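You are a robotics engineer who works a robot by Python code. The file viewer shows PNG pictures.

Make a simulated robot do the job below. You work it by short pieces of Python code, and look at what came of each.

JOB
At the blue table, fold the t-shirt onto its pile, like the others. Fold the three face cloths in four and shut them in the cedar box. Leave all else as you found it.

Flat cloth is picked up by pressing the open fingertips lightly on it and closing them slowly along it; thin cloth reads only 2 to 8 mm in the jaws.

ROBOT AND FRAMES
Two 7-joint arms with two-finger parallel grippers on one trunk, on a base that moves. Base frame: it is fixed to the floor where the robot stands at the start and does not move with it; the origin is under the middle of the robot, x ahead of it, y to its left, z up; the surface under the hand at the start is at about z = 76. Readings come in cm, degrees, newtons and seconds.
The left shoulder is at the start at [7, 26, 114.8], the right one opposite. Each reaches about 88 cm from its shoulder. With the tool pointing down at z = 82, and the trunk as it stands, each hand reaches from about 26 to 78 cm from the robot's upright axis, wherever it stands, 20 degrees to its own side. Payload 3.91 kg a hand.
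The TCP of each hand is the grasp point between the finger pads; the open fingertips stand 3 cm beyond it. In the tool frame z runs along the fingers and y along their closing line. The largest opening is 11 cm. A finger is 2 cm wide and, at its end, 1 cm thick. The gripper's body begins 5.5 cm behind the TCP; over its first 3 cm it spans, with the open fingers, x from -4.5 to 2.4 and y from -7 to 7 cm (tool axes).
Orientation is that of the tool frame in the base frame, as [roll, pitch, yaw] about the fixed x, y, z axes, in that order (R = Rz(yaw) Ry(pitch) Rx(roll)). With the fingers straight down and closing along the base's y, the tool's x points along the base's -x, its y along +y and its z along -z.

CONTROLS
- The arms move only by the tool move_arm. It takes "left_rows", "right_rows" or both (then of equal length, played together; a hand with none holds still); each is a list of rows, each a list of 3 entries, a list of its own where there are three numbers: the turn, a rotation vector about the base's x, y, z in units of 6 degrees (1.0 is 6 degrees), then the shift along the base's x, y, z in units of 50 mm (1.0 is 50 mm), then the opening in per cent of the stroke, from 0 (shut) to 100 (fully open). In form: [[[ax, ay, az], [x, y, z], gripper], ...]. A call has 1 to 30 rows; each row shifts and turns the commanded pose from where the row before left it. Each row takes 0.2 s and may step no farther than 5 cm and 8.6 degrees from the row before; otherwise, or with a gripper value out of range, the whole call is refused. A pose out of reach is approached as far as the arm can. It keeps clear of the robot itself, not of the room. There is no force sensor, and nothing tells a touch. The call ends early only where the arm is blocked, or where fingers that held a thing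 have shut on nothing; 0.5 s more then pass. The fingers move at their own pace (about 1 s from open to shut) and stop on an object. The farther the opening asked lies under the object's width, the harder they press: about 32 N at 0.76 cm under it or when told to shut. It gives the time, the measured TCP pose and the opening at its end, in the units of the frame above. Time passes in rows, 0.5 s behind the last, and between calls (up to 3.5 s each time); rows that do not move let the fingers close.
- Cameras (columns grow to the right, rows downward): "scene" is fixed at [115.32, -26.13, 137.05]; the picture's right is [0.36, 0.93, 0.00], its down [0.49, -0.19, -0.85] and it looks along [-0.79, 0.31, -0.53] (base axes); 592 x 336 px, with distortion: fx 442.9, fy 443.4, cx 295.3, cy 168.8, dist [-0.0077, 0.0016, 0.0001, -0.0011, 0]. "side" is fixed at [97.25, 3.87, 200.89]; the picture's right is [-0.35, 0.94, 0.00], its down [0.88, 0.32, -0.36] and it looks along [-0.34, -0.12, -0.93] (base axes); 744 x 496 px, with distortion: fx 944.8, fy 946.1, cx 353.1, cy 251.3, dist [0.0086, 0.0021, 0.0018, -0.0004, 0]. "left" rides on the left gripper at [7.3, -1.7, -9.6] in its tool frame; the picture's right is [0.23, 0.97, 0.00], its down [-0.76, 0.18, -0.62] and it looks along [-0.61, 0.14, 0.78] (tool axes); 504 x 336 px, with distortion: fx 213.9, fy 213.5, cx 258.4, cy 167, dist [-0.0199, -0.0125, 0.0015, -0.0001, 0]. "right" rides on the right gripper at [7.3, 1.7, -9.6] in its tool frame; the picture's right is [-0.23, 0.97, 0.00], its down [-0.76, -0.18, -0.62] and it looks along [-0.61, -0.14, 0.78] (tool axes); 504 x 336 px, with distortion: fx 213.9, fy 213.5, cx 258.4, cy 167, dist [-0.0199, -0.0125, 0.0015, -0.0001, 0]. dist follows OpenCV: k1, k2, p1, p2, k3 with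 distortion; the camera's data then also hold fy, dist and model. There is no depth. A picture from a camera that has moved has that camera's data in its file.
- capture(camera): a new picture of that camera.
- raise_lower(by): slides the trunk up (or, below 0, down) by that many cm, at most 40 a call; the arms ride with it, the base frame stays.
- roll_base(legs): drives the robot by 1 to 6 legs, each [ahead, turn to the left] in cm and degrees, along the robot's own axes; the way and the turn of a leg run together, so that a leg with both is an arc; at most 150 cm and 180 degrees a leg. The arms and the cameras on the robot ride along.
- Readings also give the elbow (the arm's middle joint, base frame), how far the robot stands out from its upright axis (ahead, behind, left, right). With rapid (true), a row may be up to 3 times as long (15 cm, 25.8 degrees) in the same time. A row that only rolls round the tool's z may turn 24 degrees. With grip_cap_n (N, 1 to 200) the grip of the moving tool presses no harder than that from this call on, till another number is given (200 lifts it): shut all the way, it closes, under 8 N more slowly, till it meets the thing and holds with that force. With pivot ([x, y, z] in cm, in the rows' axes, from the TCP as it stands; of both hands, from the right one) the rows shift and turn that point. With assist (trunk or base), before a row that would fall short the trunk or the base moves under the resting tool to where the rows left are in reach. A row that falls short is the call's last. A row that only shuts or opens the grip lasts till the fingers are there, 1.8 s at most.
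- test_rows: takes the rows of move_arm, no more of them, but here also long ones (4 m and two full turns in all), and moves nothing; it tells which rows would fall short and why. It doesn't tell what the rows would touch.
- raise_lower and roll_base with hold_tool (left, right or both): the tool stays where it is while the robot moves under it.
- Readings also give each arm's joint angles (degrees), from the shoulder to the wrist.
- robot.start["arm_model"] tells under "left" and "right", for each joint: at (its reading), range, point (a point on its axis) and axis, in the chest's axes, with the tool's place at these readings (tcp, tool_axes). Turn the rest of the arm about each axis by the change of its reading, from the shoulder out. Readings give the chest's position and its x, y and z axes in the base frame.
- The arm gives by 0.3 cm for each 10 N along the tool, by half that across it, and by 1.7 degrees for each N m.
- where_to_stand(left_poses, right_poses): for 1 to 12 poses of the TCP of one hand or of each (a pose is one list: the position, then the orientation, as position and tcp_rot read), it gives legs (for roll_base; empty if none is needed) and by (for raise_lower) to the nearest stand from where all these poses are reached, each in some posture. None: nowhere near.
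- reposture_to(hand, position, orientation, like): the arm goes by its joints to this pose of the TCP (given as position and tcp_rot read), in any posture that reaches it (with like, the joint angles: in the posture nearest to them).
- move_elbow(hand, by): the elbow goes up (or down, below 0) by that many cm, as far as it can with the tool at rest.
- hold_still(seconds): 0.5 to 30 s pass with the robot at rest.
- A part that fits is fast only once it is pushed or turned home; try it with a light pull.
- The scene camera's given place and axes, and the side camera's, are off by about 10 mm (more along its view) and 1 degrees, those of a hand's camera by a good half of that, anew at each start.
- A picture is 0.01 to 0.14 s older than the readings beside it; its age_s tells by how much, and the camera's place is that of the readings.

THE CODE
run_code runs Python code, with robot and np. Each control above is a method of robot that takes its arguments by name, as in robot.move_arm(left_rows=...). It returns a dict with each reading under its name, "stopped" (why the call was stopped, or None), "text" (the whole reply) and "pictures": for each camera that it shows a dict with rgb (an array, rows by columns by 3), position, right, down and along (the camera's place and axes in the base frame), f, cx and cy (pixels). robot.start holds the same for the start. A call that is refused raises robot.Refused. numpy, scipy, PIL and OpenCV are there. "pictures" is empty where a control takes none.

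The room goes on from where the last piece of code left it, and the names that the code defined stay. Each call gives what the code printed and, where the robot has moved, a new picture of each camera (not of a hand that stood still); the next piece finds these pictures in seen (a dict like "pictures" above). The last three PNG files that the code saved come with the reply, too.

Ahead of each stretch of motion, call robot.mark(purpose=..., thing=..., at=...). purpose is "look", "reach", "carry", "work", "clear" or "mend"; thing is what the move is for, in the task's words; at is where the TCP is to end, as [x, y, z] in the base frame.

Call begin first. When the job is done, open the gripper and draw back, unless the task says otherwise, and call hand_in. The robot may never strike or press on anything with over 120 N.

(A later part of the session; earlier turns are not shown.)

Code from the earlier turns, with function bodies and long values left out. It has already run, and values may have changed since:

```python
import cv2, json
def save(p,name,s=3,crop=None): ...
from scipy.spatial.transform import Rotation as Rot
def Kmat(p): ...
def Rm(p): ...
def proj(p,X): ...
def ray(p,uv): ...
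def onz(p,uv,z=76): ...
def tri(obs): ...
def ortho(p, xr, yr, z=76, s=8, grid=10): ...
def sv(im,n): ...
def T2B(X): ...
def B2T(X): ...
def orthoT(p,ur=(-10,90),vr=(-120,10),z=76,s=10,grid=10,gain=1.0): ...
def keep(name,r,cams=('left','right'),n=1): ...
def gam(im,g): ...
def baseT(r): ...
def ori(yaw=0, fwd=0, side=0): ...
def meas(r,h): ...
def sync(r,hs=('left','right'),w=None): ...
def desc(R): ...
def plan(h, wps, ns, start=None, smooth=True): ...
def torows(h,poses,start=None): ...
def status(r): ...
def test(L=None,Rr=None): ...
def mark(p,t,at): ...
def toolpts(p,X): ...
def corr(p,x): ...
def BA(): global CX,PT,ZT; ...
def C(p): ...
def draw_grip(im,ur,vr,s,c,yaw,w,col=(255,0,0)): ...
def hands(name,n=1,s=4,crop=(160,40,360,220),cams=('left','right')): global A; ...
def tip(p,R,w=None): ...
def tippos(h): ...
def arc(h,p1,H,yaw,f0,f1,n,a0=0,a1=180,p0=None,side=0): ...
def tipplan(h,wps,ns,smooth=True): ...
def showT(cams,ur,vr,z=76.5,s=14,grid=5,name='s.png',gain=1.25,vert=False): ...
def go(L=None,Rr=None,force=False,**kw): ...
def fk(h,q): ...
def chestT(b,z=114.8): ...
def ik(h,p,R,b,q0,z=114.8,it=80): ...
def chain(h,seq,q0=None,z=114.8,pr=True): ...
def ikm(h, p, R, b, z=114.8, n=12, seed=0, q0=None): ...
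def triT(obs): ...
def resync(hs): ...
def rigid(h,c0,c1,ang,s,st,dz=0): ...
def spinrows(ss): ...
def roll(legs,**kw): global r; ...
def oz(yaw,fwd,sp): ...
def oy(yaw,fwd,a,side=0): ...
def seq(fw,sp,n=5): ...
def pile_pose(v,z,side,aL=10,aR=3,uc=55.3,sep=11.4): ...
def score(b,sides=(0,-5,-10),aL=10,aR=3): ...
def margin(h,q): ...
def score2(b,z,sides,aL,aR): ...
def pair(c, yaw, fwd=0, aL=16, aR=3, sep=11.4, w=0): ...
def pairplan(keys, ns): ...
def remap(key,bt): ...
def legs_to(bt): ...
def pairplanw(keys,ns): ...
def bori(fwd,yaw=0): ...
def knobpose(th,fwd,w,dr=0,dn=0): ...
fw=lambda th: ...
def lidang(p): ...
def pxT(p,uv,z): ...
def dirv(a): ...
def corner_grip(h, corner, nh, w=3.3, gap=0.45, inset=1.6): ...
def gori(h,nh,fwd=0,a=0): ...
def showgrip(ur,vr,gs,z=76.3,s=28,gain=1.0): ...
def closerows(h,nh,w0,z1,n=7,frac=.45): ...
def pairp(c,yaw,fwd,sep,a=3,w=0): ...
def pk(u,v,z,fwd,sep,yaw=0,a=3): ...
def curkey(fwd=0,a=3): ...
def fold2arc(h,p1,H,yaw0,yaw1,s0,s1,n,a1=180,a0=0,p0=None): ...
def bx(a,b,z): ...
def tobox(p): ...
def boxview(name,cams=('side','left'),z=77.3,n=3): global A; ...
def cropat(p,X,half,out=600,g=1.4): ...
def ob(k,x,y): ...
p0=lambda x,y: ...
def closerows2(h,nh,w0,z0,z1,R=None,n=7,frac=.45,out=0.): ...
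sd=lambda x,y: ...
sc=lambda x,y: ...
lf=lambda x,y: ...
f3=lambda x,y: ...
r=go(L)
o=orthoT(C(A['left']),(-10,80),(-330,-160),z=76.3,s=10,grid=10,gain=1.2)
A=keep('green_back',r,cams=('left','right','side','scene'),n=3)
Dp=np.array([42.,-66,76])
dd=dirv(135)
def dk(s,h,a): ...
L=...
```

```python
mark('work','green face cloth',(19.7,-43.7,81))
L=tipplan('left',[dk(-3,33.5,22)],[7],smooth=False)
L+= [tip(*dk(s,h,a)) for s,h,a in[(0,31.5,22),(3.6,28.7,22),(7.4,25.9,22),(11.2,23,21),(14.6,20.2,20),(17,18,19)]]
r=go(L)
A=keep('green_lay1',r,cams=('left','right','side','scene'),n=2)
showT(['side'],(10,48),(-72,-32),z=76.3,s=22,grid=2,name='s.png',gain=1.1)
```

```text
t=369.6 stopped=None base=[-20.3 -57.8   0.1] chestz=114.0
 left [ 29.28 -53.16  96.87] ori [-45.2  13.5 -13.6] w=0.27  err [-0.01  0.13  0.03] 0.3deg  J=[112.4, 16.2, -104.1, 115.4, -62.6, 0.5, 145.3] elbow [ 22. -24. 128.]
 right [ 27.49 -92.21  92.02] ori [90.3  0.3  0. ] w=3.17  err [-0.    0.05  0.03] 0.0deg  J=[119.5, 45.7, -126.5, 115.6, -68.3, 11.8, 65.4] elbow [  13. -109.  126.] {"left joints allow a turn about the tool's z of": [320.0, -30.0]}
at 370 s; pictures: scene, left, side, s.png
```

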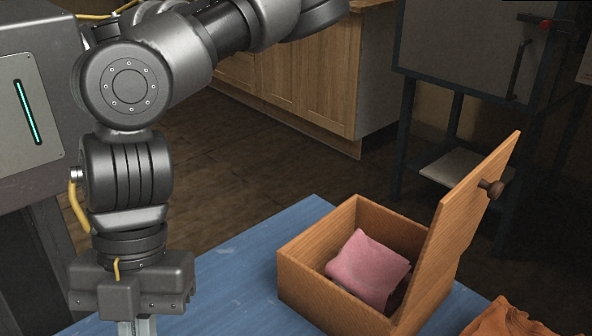

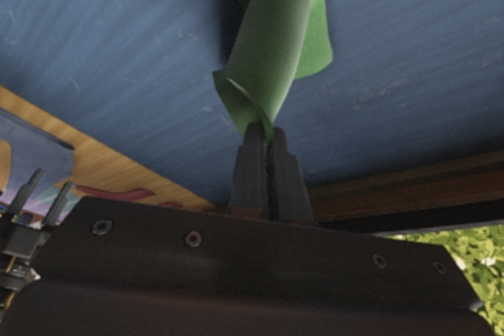

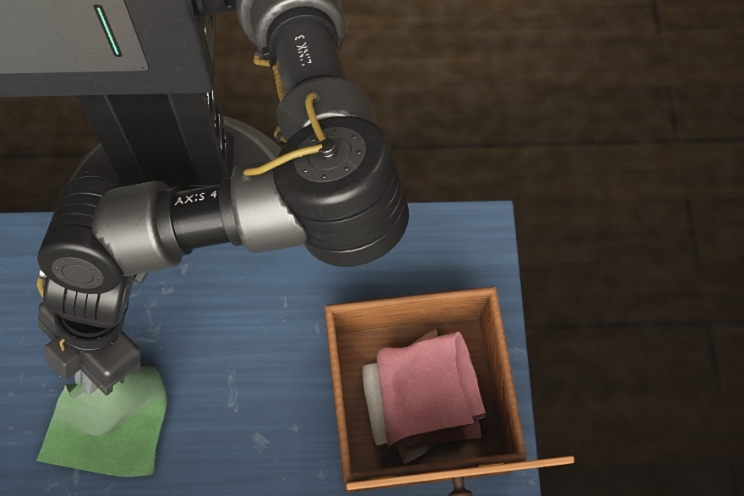

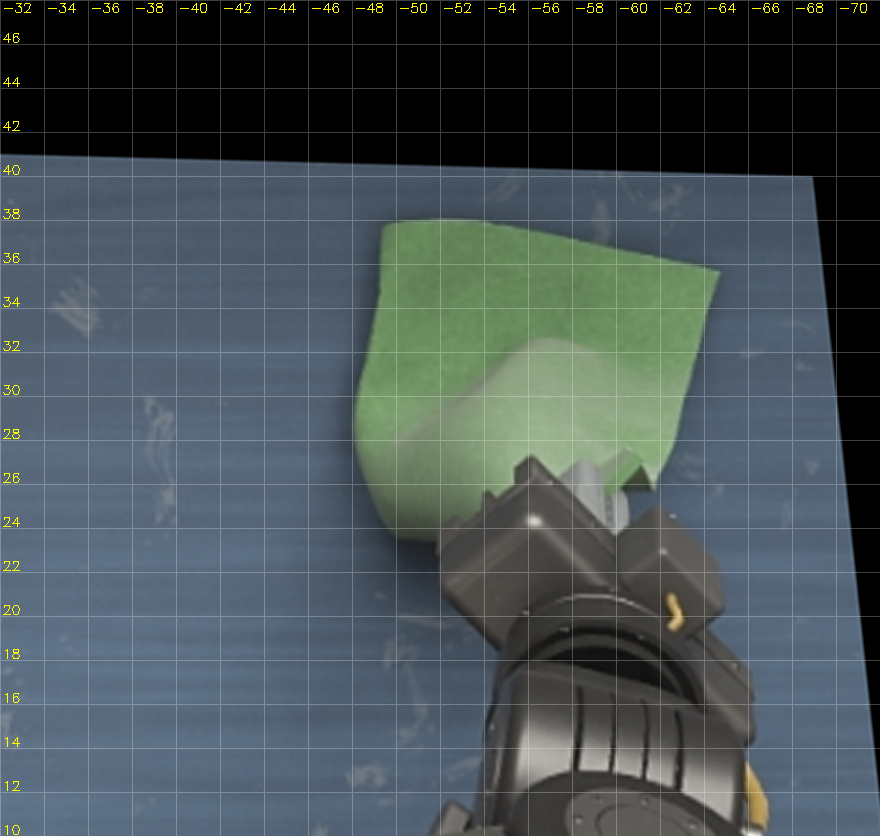

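```python
Cc=np.array([35.6,-64.7]); 
def edge_grip(corner,along,out,w=3.3,gap=.45,inset=1.5): return np.array([corner[0],corner[1],0])+dirv(along)*inset+dirv(out)*(gap-w/2-.1)
gR=edge_grip(Cc,165,-105); RR=ori(160,0,3)
mark('reach','green face cloth',(gR[0],gR[1],79))
L=tipplan('left',[((24.8,-51.2,88.3),gori('left',45,0,17),0)],[7],smooth=False)
Rr=tipplan('right',[((32,-76,87.5),ori(128,0,0),3.3),((gR[0]+.3,gR[1]-1,82.5),RR,3.3)],[6,5])
r=go(L,Rr)
A=keep('green_c0',r,cams=('left','right','side'),n=3)
ims=[orthoT(C(A[c]),(16,46),(-74,-42),z=76.3,s=27,grid=2,gain=1.2) for c in('side','right')]
for im in ims: draw_grip(im,(16,46),(-74,-42),27,gR,165,3.3)
sv(np.hstack(ims),'s.png')
```

```text
t=372.9 stopped=None base=[-20.3 -57.8   0.1] chestz=113.9
 left [ 24.17 -50.44  91.14] ori [-45.2  12.1 -12.1] w=0.27  err [-0.01  0.14 -0.03] 0.2deg  J=[107.3, 17.8, -106.9, 126.8, -63.2, -8.7, 152.2] elbow [ 23. -23. 124.]
 right [ 34.88 -64.24  85.52] ori [159.7   0.2   2.8] w=3.17  err [ 0.09 -0.02  0.02] 0.4deg  J=[106.3, 4.3, -124.1, 88.6, -54.6, 17.1, 15.5] elbow [ 24. -84. 123.] {"left joints allow a turn about the tool's z of": [320.0, -20.0], "right joints allow a turn about the tool's z of": [170.0, -200.0]}
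at 373 s; pictures: scene, right, left, side, s.png
```

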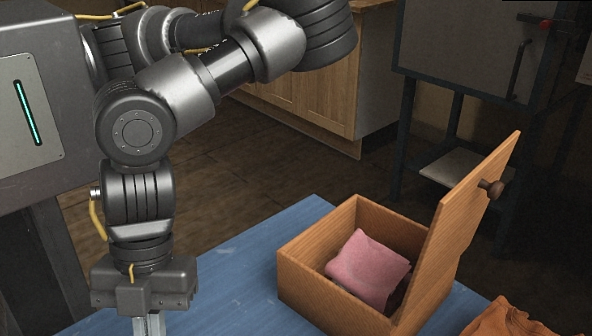

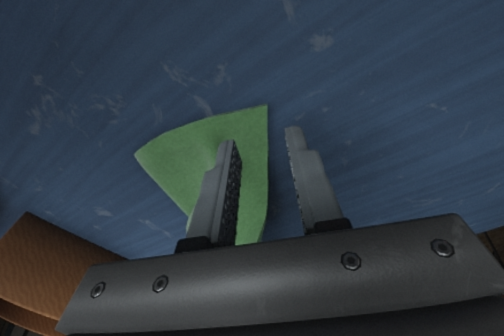

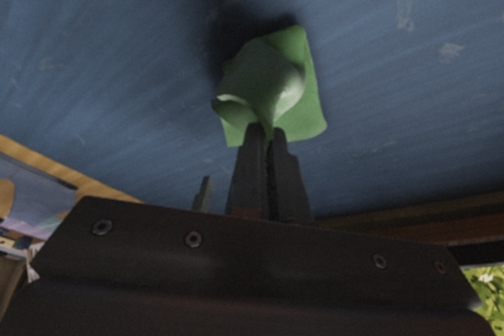

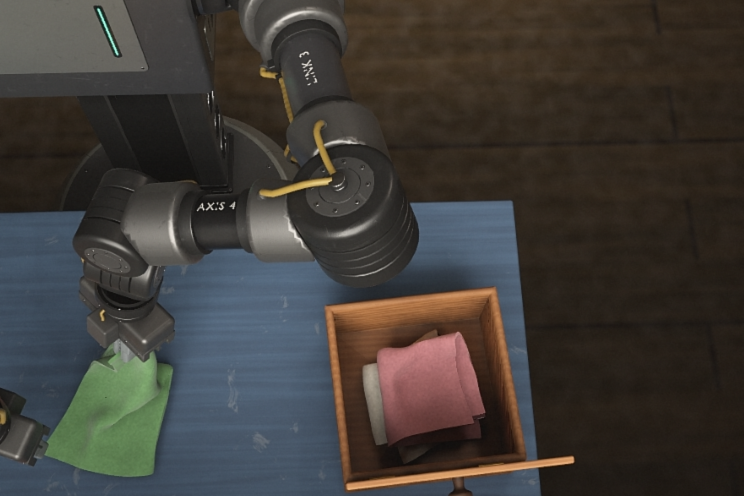

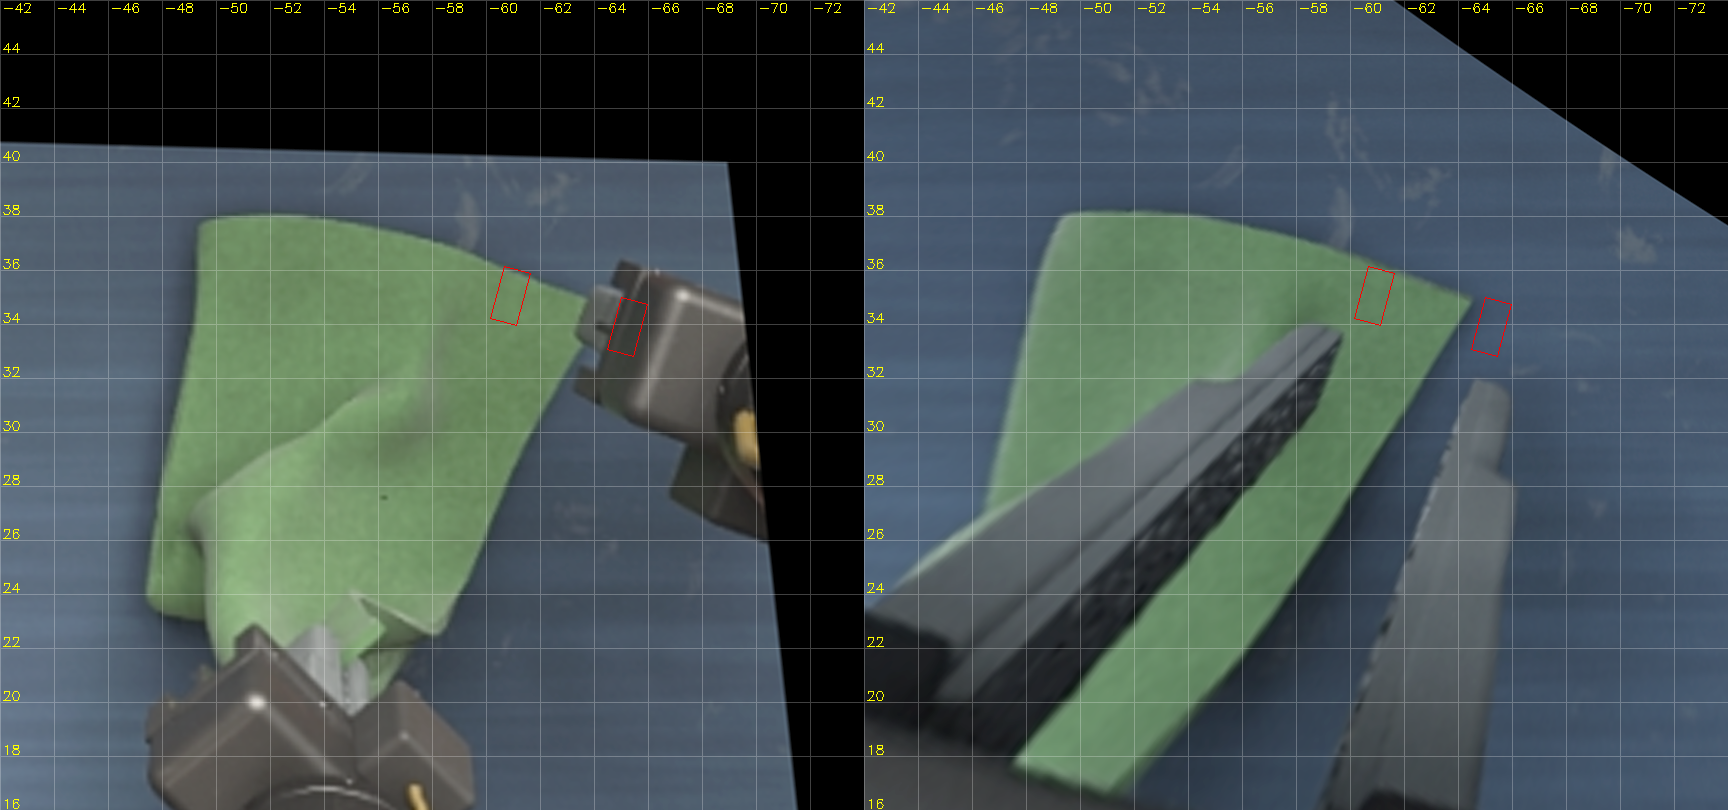

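```python
gR=edge_grip((34.85,-64.45),149,-121,w=3.3,gap=.5,inset=1.7); gR[2]=76.05
RR=Rot.from_rotvec(np.radians(2)*np.cross([0,0,-1],dirv(59)))*ori(149,0,0)
print(RR.apply([0,0,1]),gR)
Rr=tipplan('right',[((gR[0],gR[1],79.2),RR,3.3),((gR[0],gR[1],77.0),RR,3.3),(gR,RR,3.3)],[2,2,2])
r=go(None,Rr)
hands('green_c1',n=2,cams=('right',))
```

```text
[ 0.01797457  0.02991471 -0.99939083] [ 34.03661318 -62.50297615  76.05      ]
t=374.4 stopped=None base=[-20.3 -57.8   0.1] chestz=113.9
 left [ 24.13 -50.48  91.14] ori [-45.3  12.1 -12.1] w=0.27  err [-0.05  0.1  -0.03] 0.3deg  J=[107.3, 17.8, -106.9, 126.8, -63.2, -8.7, 152.2] elbow [ 23. -23. 124.]
 right [ 34.08 -62.52  79.25] ori [149.1   1.2   1.7] w=3.17  err [0.1  0.07 0.2 ] 0.2deg  J=[98.4, 1.1, -124.1, 84.9, -54.9, 10.1, 25.9] elbow [ 25. -82. 118.] {"right joints allow a turn about the tool's z of": [160.0, -210.0]}
at 374 s; pictures: scene, right, side, h.png
```

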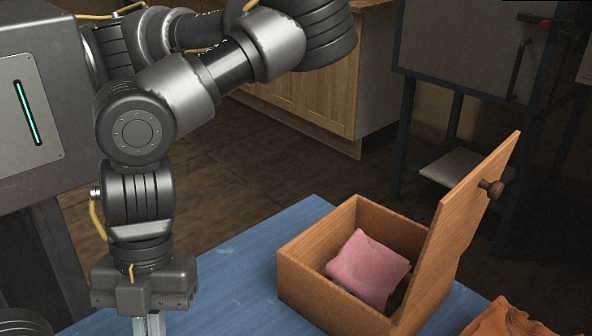

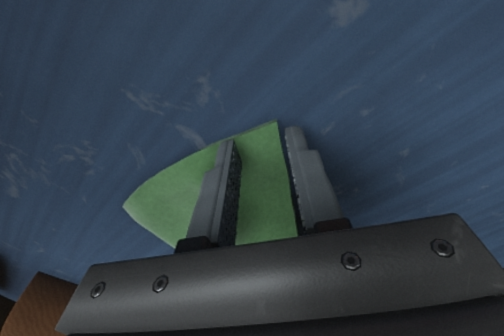

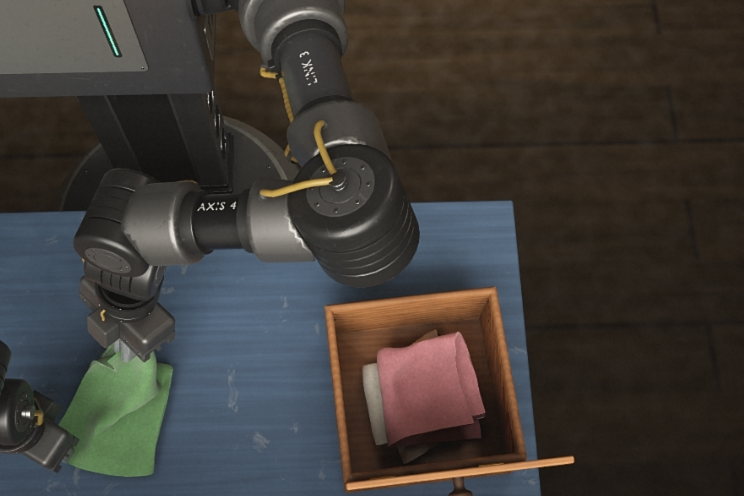

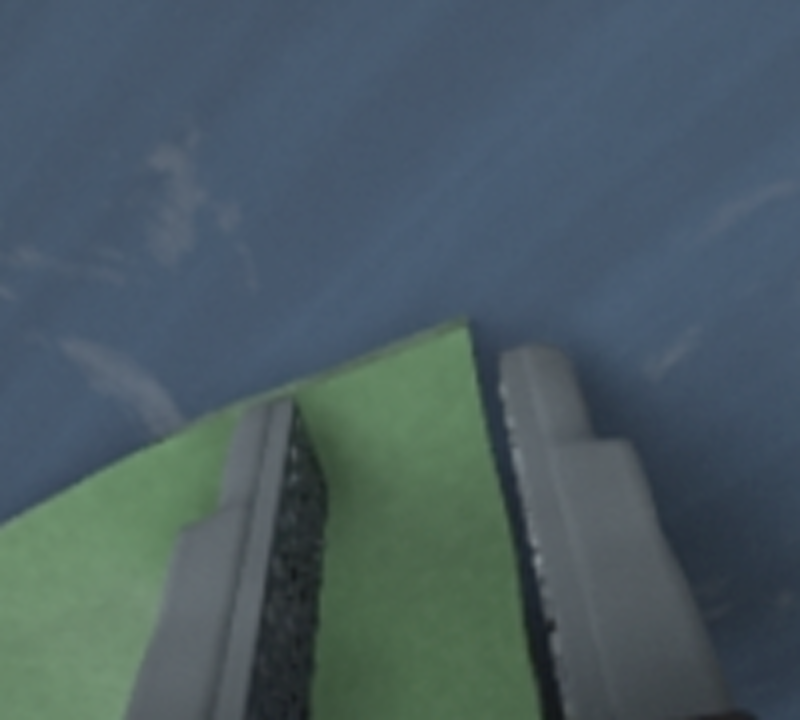

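```python
Rr=closerows('right',-121,3.3,76.05)
r=go(None,Rr)
if r['right_gripper_width']>.2:
    mark('work','green face cloth',(39.5,-52.5,108))
    L=tipplan('left',[((25.8,-49.5,90),None,0),((31,-45,98),ori(-38,5,-6),0),((39,-42.5,105.5),ori(-30,3,-3),0)],[2,4,5])
    Rr=tipplan('right',[((34.8,-61.3,80),ori(145,0,0),0),((36,-62,94),ori(118,0,2),0),((39.5,-62.3,105.5),oy(90,2,3),0)],[2,4,5])
    r=go(L,Rr)
A=keep('green_hang2',r,cams=('left','right','side','scene'),n=2)
im=[cv2.resize(gam(A[c]['rgb'],1.3)[0:260,80:440],None,fx=2.2,fy=2.2,interpolation=cv2.INTER_CUBIC) for c in('left','right')]
sv(np.hstack(im),'h.png')
```

```text
t=376.5 stopped=None base=[-20.3 -57.8   0.1] chestz=113.9
 left [ 24.11 -50.47  91.14] ori [-45.3  12.1 -12.1] w=0.27  err [-0.07  0.11 -0.03] 0.3deg  J=[107.3, 17.8, -106.9, 126.8, -63.2, -8.7, 152.2] elbow [ 23. -23. 124.]
 right [ 34.82 -61.33  79.31] ori [148.9   0.9   1.5] w=0.61  err [ 0.07 -0.01  0.26] 0.2deg  J=[97.9, -1.1, -124.1, 80.9, -55.5, 12.3, 25.0] elbow [ 25. -81. 117.] {"right joints allow a turn about the tool's z of": [160.0, -210.0]}
t=379.1 stopped=None base=[-20.3 -57.8   0.1] chestz=114.0
 left [ 38.82 -42.27 108.48] ori [-30.    2.8  -3.1] w=0.27  err [-0.03  0.08 -0.01] 0.2deg  J=[128.2, 13.4, -121.1, 81.4, -70.5, 38.3, 125.9] elbow [ 17. -26. 136.]
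 right [ 39.49 -62.37 108.51] ori [90.   1.8  2.9] w=0.56  err [0.09 0.09 0.02] 0.2deg  J=[126.2, -2.6, -121.4, 67.5, -69.9, 45.0, 69.6] elbow [ 18. -80. 135.] {"left joints allow a turn about the tool's z of": [310.0, -50.0], "right joints allow a turn about the tool's z of": [110.0, -260.0]}
at 379 s; pictures: scene, right, left, side, h.png
```

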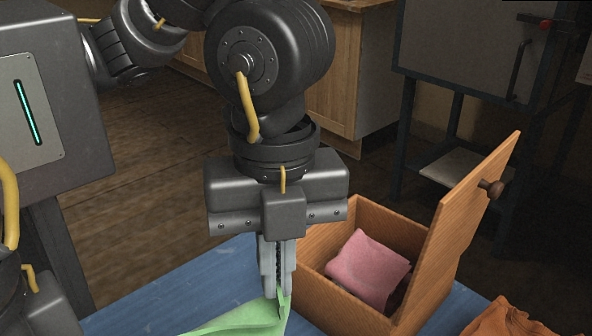

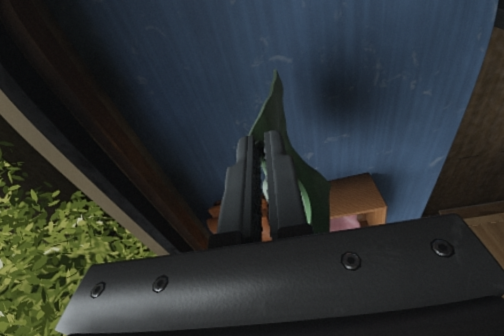

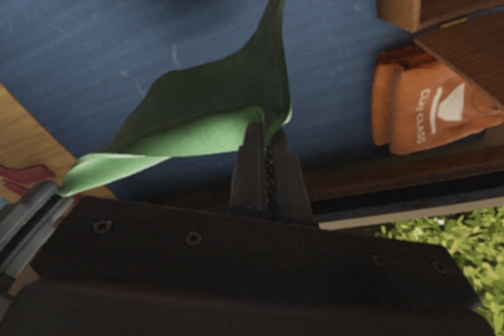

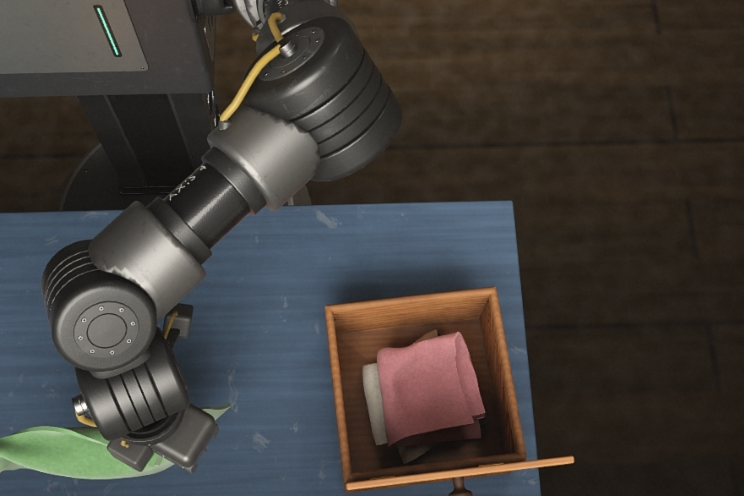

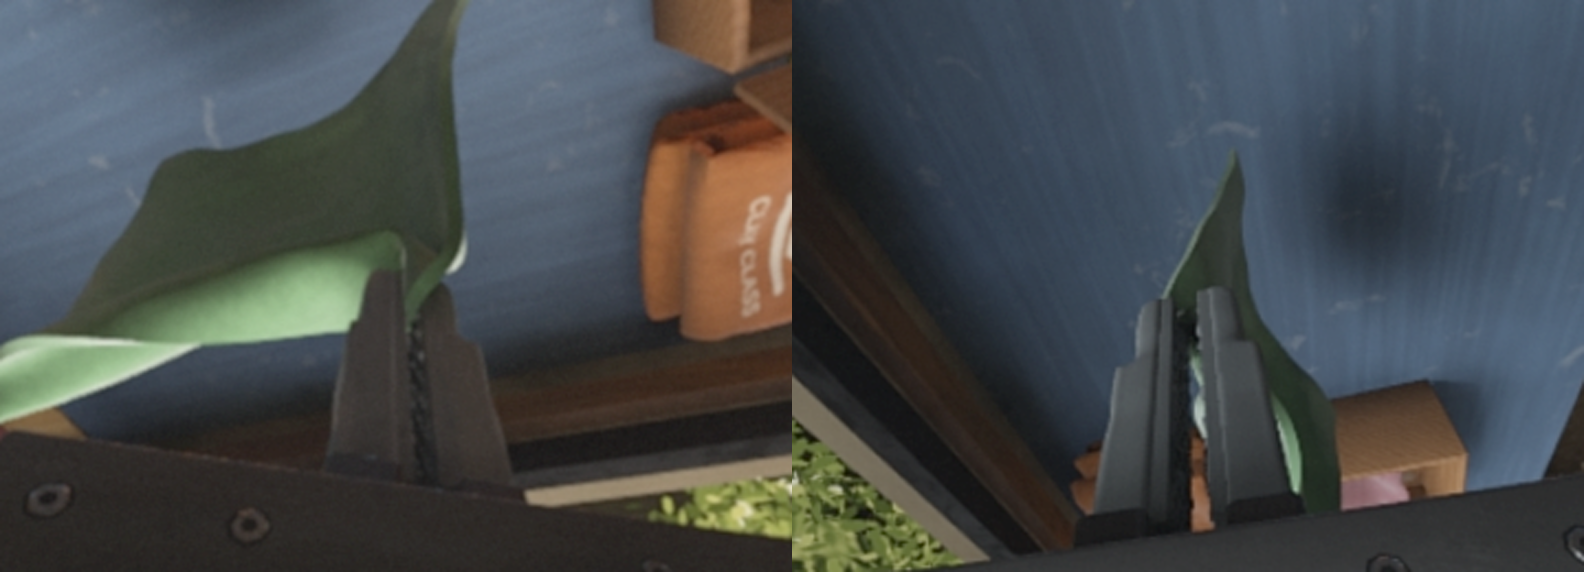

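```python
q=triT([(A['left'],(156,73)),(A['right'],(276,69))]); print('D',q)
q=triT([(A['left'],(285,-6)),(A['side'],(230,407))]); print('A',q)
print(tippos('left'),tippos('right'))
a=cv2.resize(gam(A['scene']['rgb'],1.2)[256:336,160:320],None,fx=5,fy=5,interpolation=cv2.INTER_CUBIC); b=cv2.resize(gam(A['side']['rgb'],1.1)[396:496,0:250],None,fx=4,fy=4,interpolation=cv2.INTER_CUBIC)
sv(np.hstack([a,b]),'z.png')
```

```text
D (array([ 37.5, -60. ,  83. ]), [array([1.7, 2.3]), array([ 2.4, -1.1])])
A (array([ 32.5, -38.2,  90.5]), [array([ 3.8, -4.9]), array([-3.8,  2.5])])
[ 39.  -42.5 105.5] [ 39.5 -62.3 105.5]
at 379 s; pictures: z.png
```

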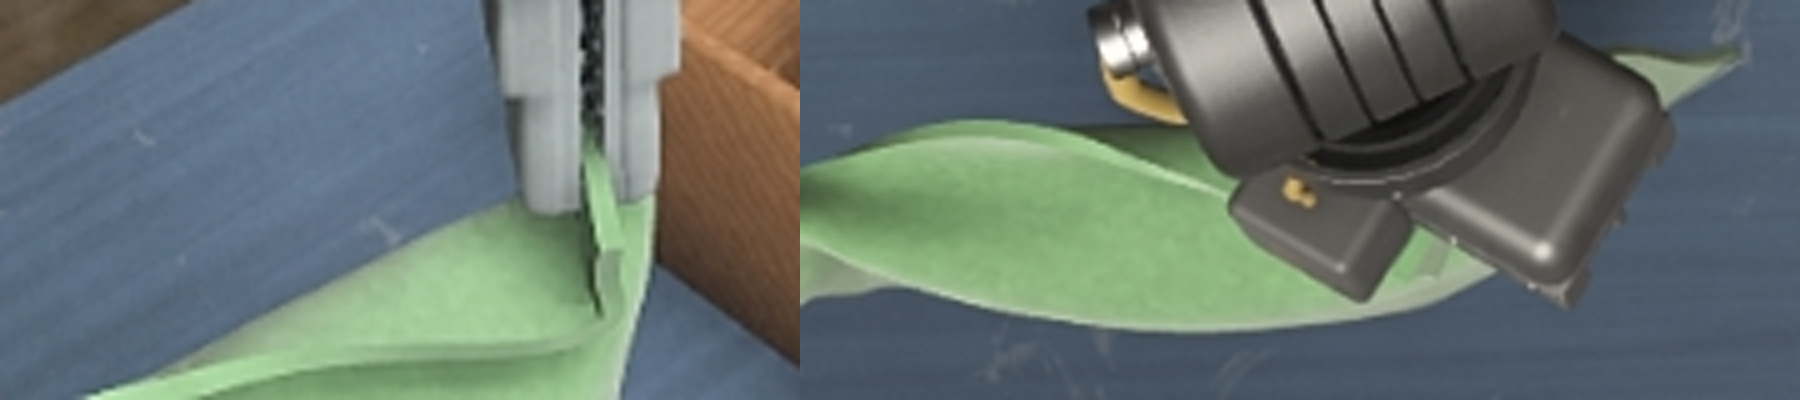

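```python
A=keep('green_hang3',r,cams=('left','right','side','scene'),n=2)
a=cv2.resize(gam(A['left']['rgb'],1.3)[0:240,40:340],None,fx=3,fy=3,interpolation=cv2.INTER_CUBIC); b=cv2.resize(gam(A['right']['rgb'],1.5)[0:240,180:380],None,fx=3,fy=3,interpolation=cv2.INTER_CUBIC)
sv(np.hstack([a,b]),'z.png')
sv(cv2.resize(gam(A['side']['rgb'],1.1)[376:496,0:270],None,fx=5,fy=5,interpolation=cv2.INTER_CUBIC),'z2.png')
```

```text
at 382 s; pictures: z.png, z2.png
```

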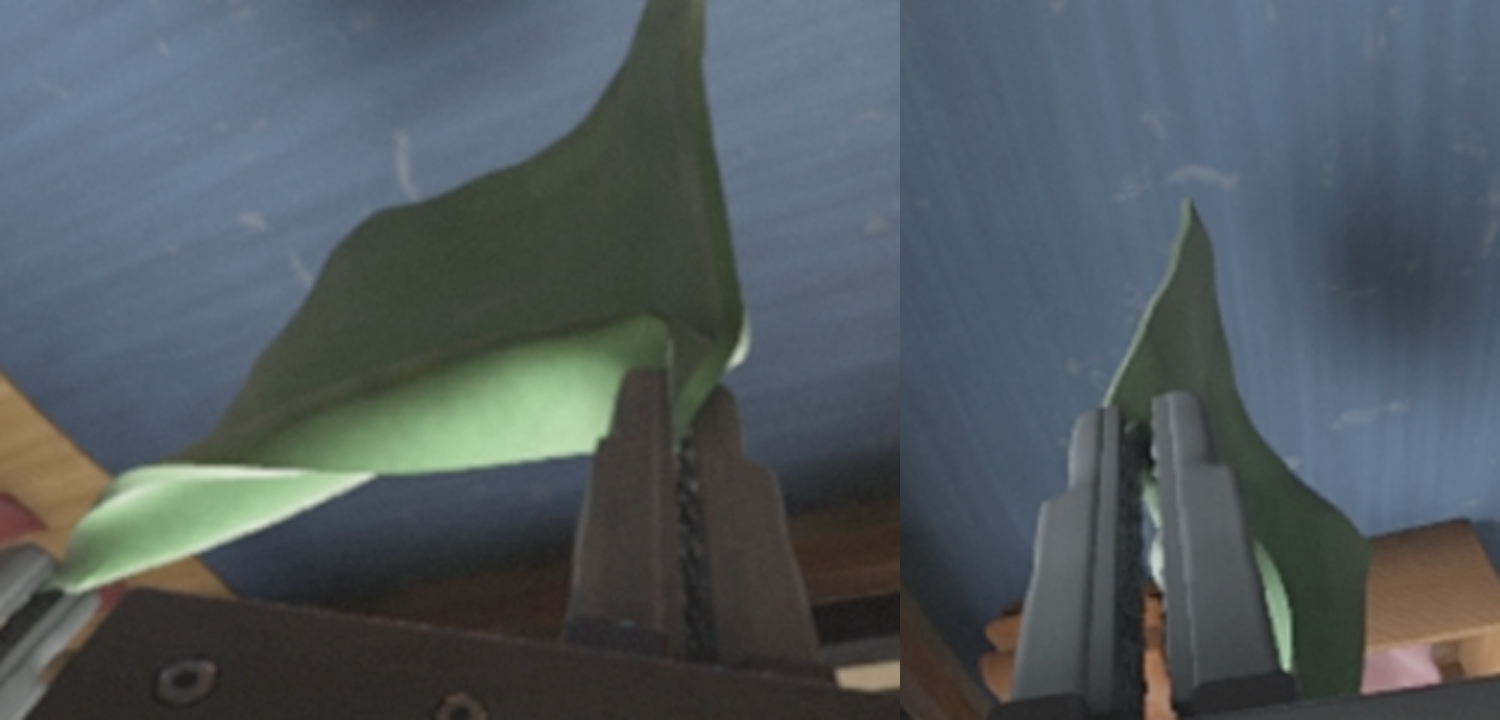

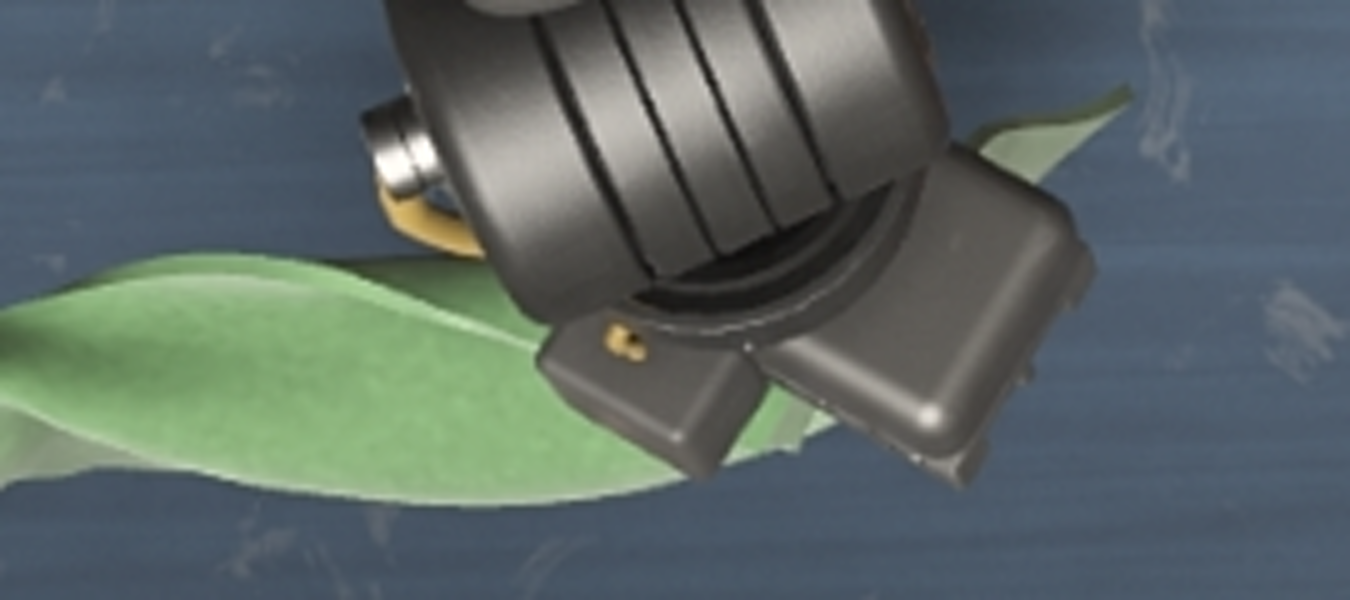

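```python
L=tipplan('left',[((40.3,-41.6,102),ori(-68,3,-3),0)],[6],smooth=False)
Rr=tipplan('right',[((40.3,-62.7,102),oy(90,3,3),0)],[6],smooth=False)
r=go(L,Rr)
def hangview(name):
    global A
    A=keep(name,r,cams=('left','right','side','scene'),n=2)
    a=cv2.resize(gam(A['left']['rgb'],1.3)[0:240,120:400],None,fx=3,fy=3,interpolation=cv2.INTER_CUBIC); b=cv2.resize(gam(A['right']['rgb'],1.5)[0:240,160:400],None,fx=3,fy=3,interpolation=cv2.INTER_CUBIC)
    sv(np.hstack([a,b]),'z.png')
    sv(cv2.resize(gam(A['side']['rgb'],1.1)[376:496,0:270],None,fx=5,fy=5,interpolation=cv2.INTER_CUBIC),'z2.png')
hangview('green_hang4')
```

```text
t=384.2 stopped=None base=[-20.3 -57.8   0.1] chestz=114.0
 left [ 40.16 -41.39 104.97] ori [-67.9   3.   -3. ] w=0.27  err [ 0.01  0.05 -0.02] 0.1deg  J=[127.3, 12.7, -128.6, 82.6, -61.0, 37.9, 90.9] elbow [ 18. -26. 135.]
 right [ 40.19 -62.8  105.  ] ori [90.2  3.1  2.9] w=0.58  err [0.04 0.06 0.01] 0.2deg  J=[122.6, -0.7, -120.1, 70.6, -67.8, 38.6, 71.7] elbow [ 20. -81. 133.] {"left joints allow a turn about the tool's z of": [270.0, -90.0], "right joints allow a turn about the tool's z of": [110.0, -260.0]}
at 384 s; pictures: scene, right, left, side, z.png, z2.png
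```

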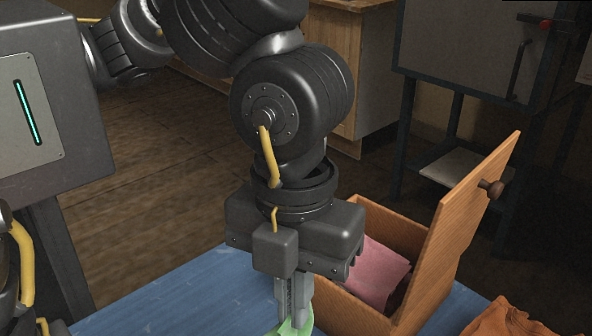

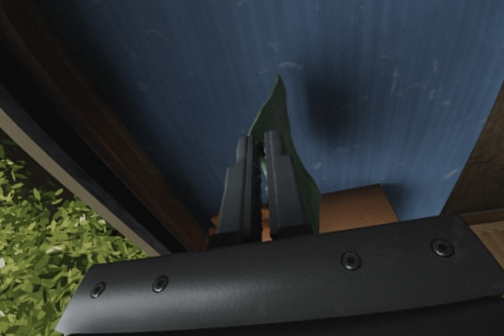

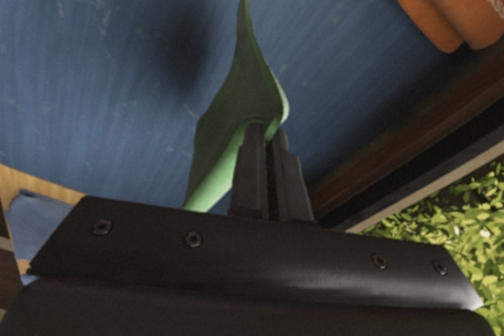

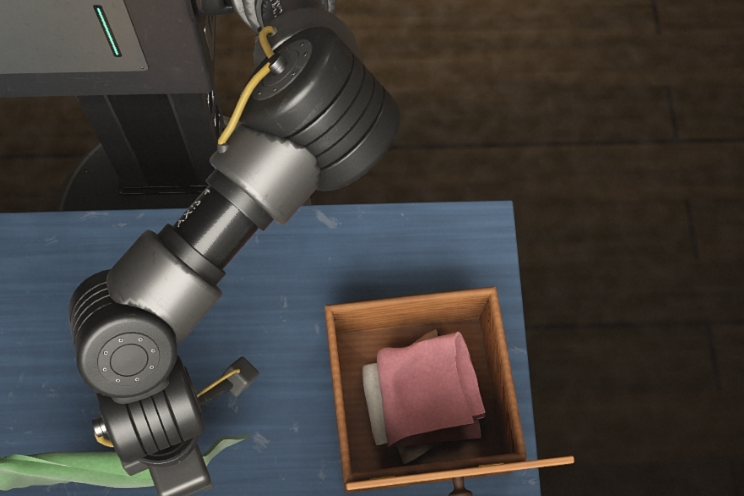

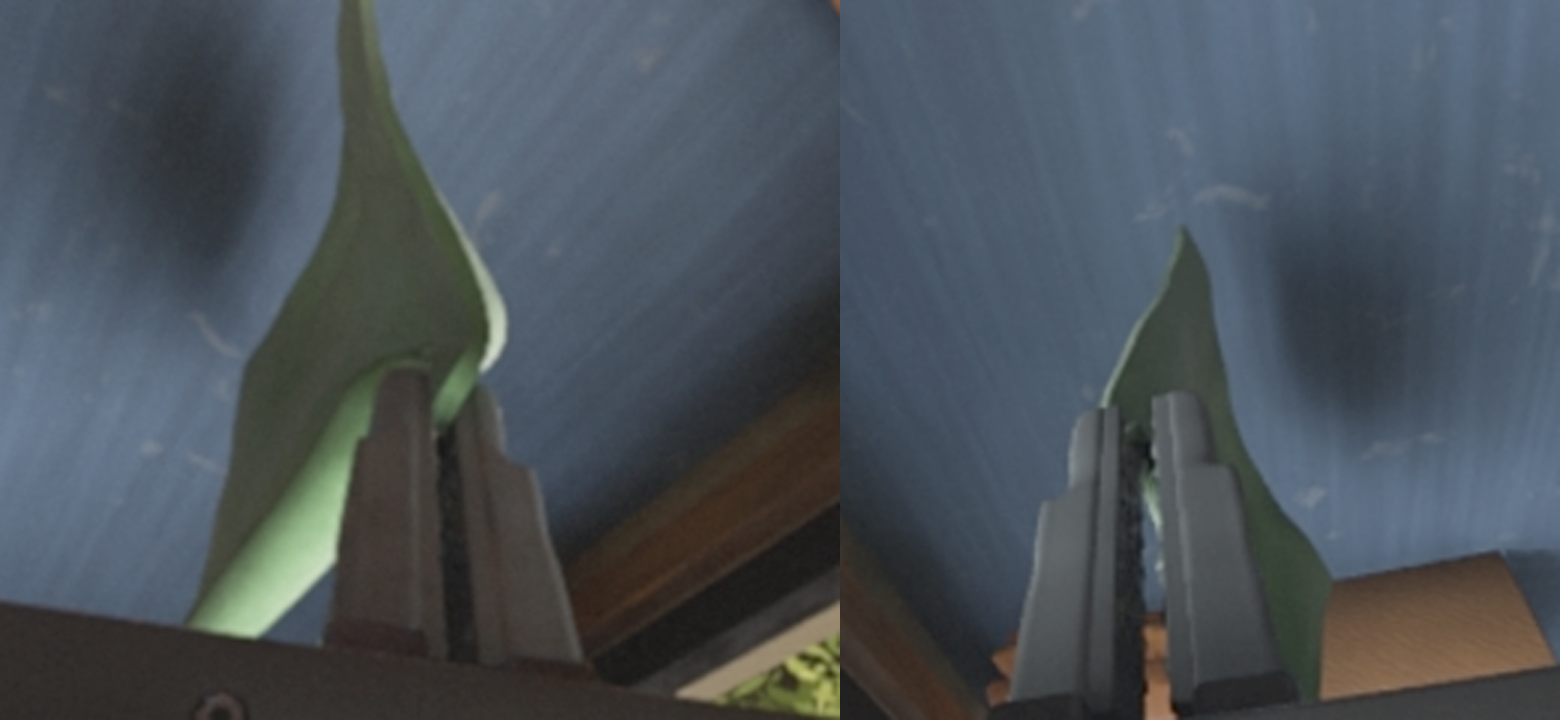

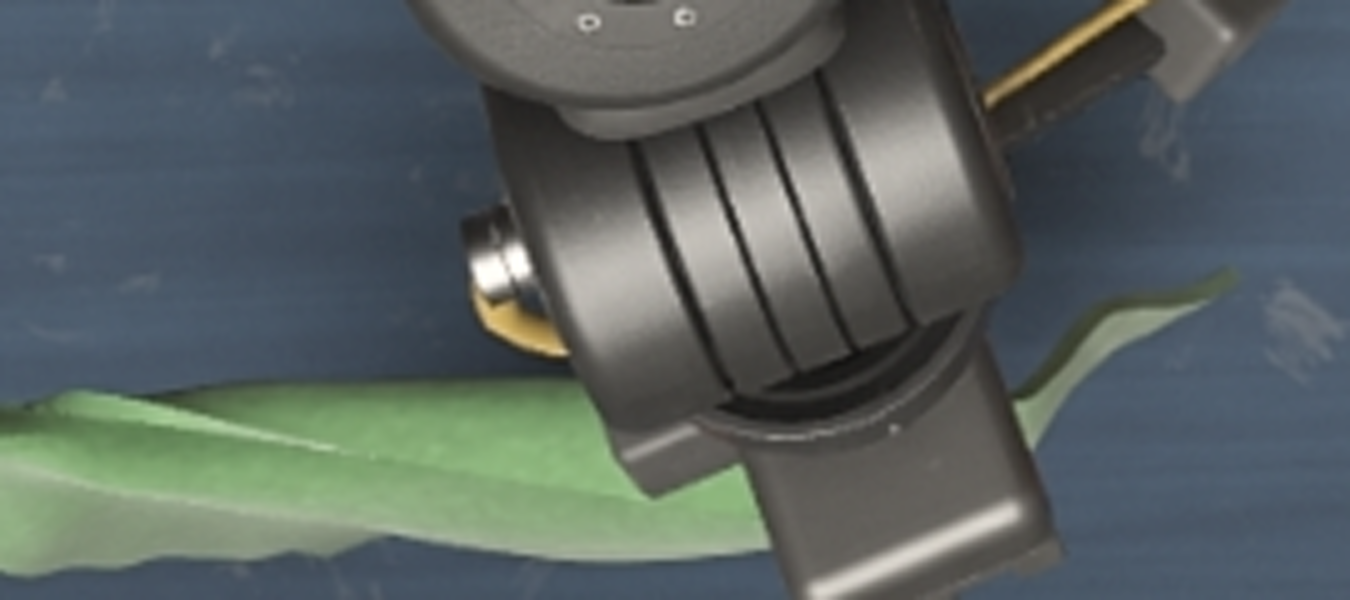

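```python
print('D',triT([(A['left'],(201.5,124)),(A['right'],(275,75.5))]))
print('A',triT([(A['left'],(240,-12)),(A['side'],(247,431))]))
for z in (78,80,82,84): print(z,np.round(B2T(onz(C(A['side']),(247,431),z)),1),np.round(B2T(onz(C(A['right']),(275,75.5),z)),1),np.round(B2T(onz(C(A['side']),(66,487),z)),1), np.round(np.ravel(proj(C(A['left']),onz(C(A['side']),(247,431),z).ravel())),1))
```

```text
D (array([ 39.4, -58.8,  77.9]), [array([0.6, 0.3]), array([ 0.8, -0.3])])
A (array([ 34.5, -36.4,  86.5]), [array([ 0.8, -3.2]), array([-2.2,  0.7])])
78 [[ 32.9 -37.1  78. ]] [[ 39.5 -58.9  78. ]] [[ 39.4 -60.   78. ]] [230.9 -21.2]
80 [[ 33.3 -36.8  80. ]] [[ 39.4 -59.5  80. ]] [[ 39.6 -59.4  80. ]] [233.  -20.7]
82 [[ 33.6 -36.6  82. ]] [[ 39.4 -60.2  82. ]] [[ 39.9 -58.8  82. ]] [235.3 -20.1]
84 [[ 34.  -36.4  84. ]] [[ 39.3 -60.9  84. ]] [[ 40.1 -58.2  84. ]] [237.9 -19.4]
at 384 s; pictures: none, as the robot has not moved
```

```python
L=tipplan('left',[((42.5,-43.8,98.3),ori(-75,5,-3),0),((40,-43.8,94.2),ori(-75,10,-3),0),((34,-43.8,88.6),ori(-70,12,-3),0),((28.6,-43.8,85.8),ori(-60,5,-3),0)],[3,3,4,3])
Rr=tipplan('right',[((39.6,-64.6,100.2),ori(83,5,3),0),((37,-64.6,96),ori(83,10,3),0),((31,-64.6,90.3),ori(84,12,3),0),((26,-64.6,87),ori(85,5,3),0)],[3,3,4,3])
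r=go(L,Rr)
A=keep('green_f1a',r,cams=('left','right','side'),n=2)
showT(['side','left','right'],(18,46),(-69,-33),z=76.3,s=17,grid=2,name='s.png',gain=1.1)
```

```text
t=388.6 stopped=None base=[-20.3 -57.8   0.1] chestz=114.0
 left [ 28.31 -43.53  88.76] ori [-60.5   5.   -3. ] w=0.27  err [-0.03  0.11 -0.02] 0.5deg  J=[112.3, 19.2, -121.8, 115.7, -57.0, 3.9, 122.7] elbow [ 22. -22. 126.]
 right [ 25.8  -64.62  89.99] ori [85.1  5.2  3. ] w=0.56  err [0.06 0.14 0.01] 0.2deg  J=[110.8, 9.7, -113.9, 115.2, -61.6, 4.5, 108.8] elbow [ 23. -87. 126.] {"left joints allow a turn about the tool's z of": [300.0, -50.0], "right joints allow a turn about the tool's z of": [60.0, -280.0]}
at 389 s; pictures: scene, right, left, side, s.png
```

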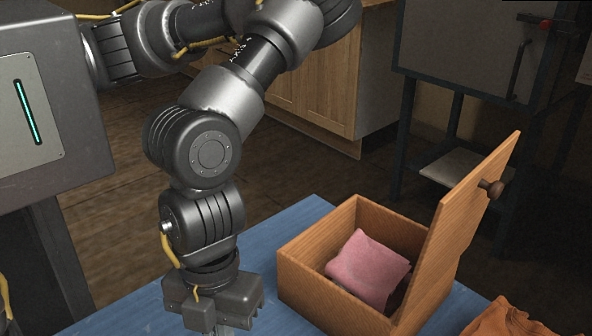

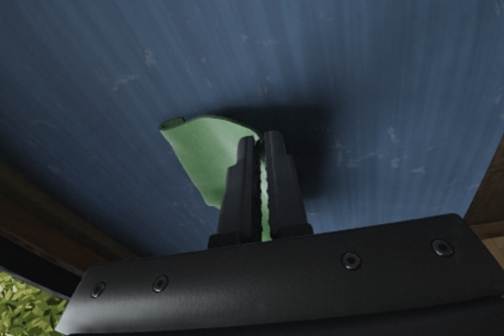

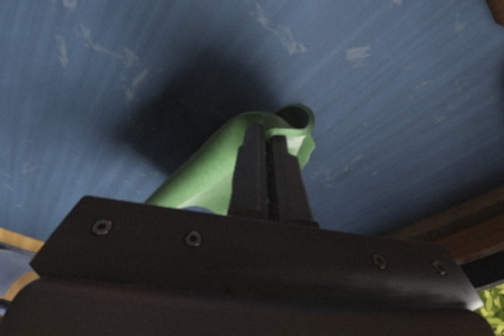

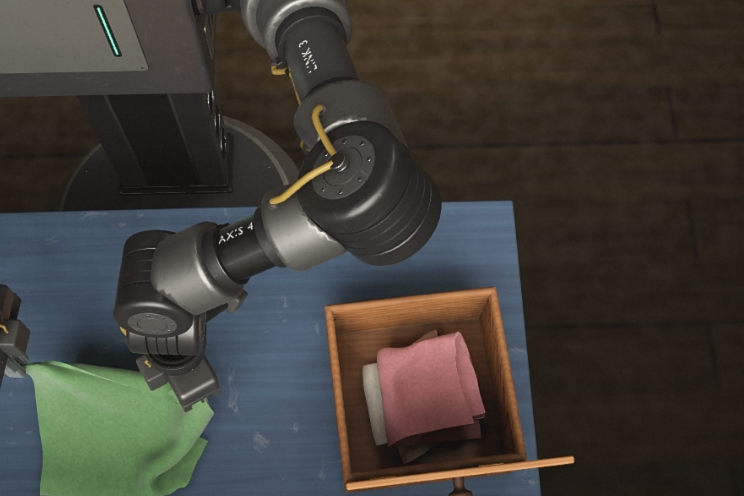

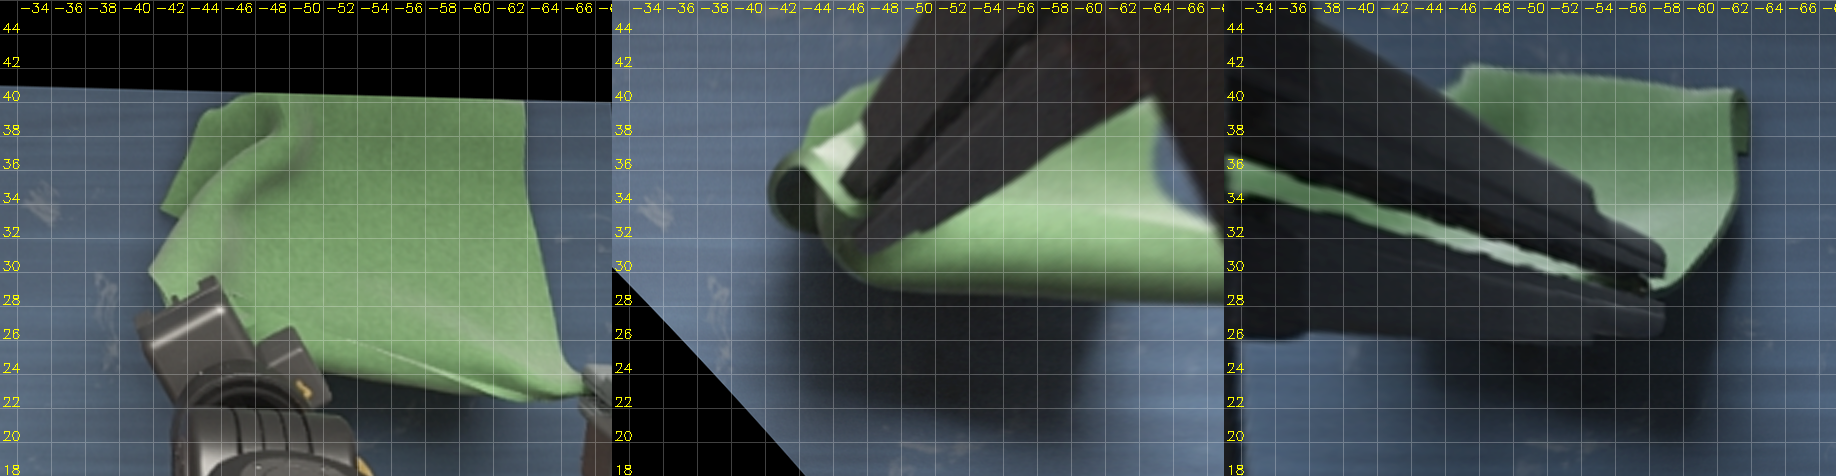

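```python
mark('mend','green face cloth',(40.5,-53.7,89.5))
L=tipplan('left',[((32,-43.6,94.5),ori(-62,2,-3),0),((31.5,-43.3,101),ori(-62,0,-3),0),((28.3,-43.3,100.6),ori(-62,-2,-3),0),((28.3,-43.3,97.3),ori(-62,-4,-3),0),((30.5,-43.3,93.6),ori(-64,-10,-3),0),((36,-43.3,88.4),ori(-75,-12,-3),0),((40.3,-43.0,85.8),ori(-90,-5,-3),0)],[3,3,3,2,3,4,3])
Rr=tipplan('right',[((30.5,-64.4,96.5),ori(87,2,3),0),((30.3,-64.2,103.3),ori(87,0,3),0),((27,-64.2,103),ori(87,-2,3),0),((27,-64.2,99.8),ori(87,-4,3),0),((29.5,-64.2,96),ori(88,-10,3),0),((35.5,-64.2,90.3),ori(89,-12,3),0),((40.3,-63.9,87),ori(90,-5,3),0)],[3,3,3,2,3,4,3])
r=go(L,Rr)
A=keep('green_f1b',r,cams=('left','right','side'),n=2)
showT(['side','left','right'],(18,46),(-69,-33),z=76.3,s=17,grid=2,name='s.png',gain=1.1)
```

```text
t=393.5 stopped=None base=[-20.3 -57.8   0.1] chestz=114.0
 left [ 40.6  -42.75  88.76] ori [-89.8  -5.   -3.2] w=0.27  err [ 0.03  0.1  -0.02] 0.3deg  J=[108.0, 9.5, -128.9, 74.3, -58.4, 32.3, 66.4] elbow [ 23. -28. 124.]
 right [ 40.63 -63.97  90.08] ori [89.8 -4.9  3. ] w=0.58  err [0.07 0.08 0.1 ] 0.2deg  J=[107.3, -1.9, -126.5, 65.7, -60.8, 36.2, 70.5] elbow [ 24. -80. 123.] {"left joints allow a turn about the tool's z of": [250.0, -120.0], "right joints allow a turn about the tool's z of": [110.0, -260.0]}
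at 394 s; pictures: scene, right, left, side, s.png
```

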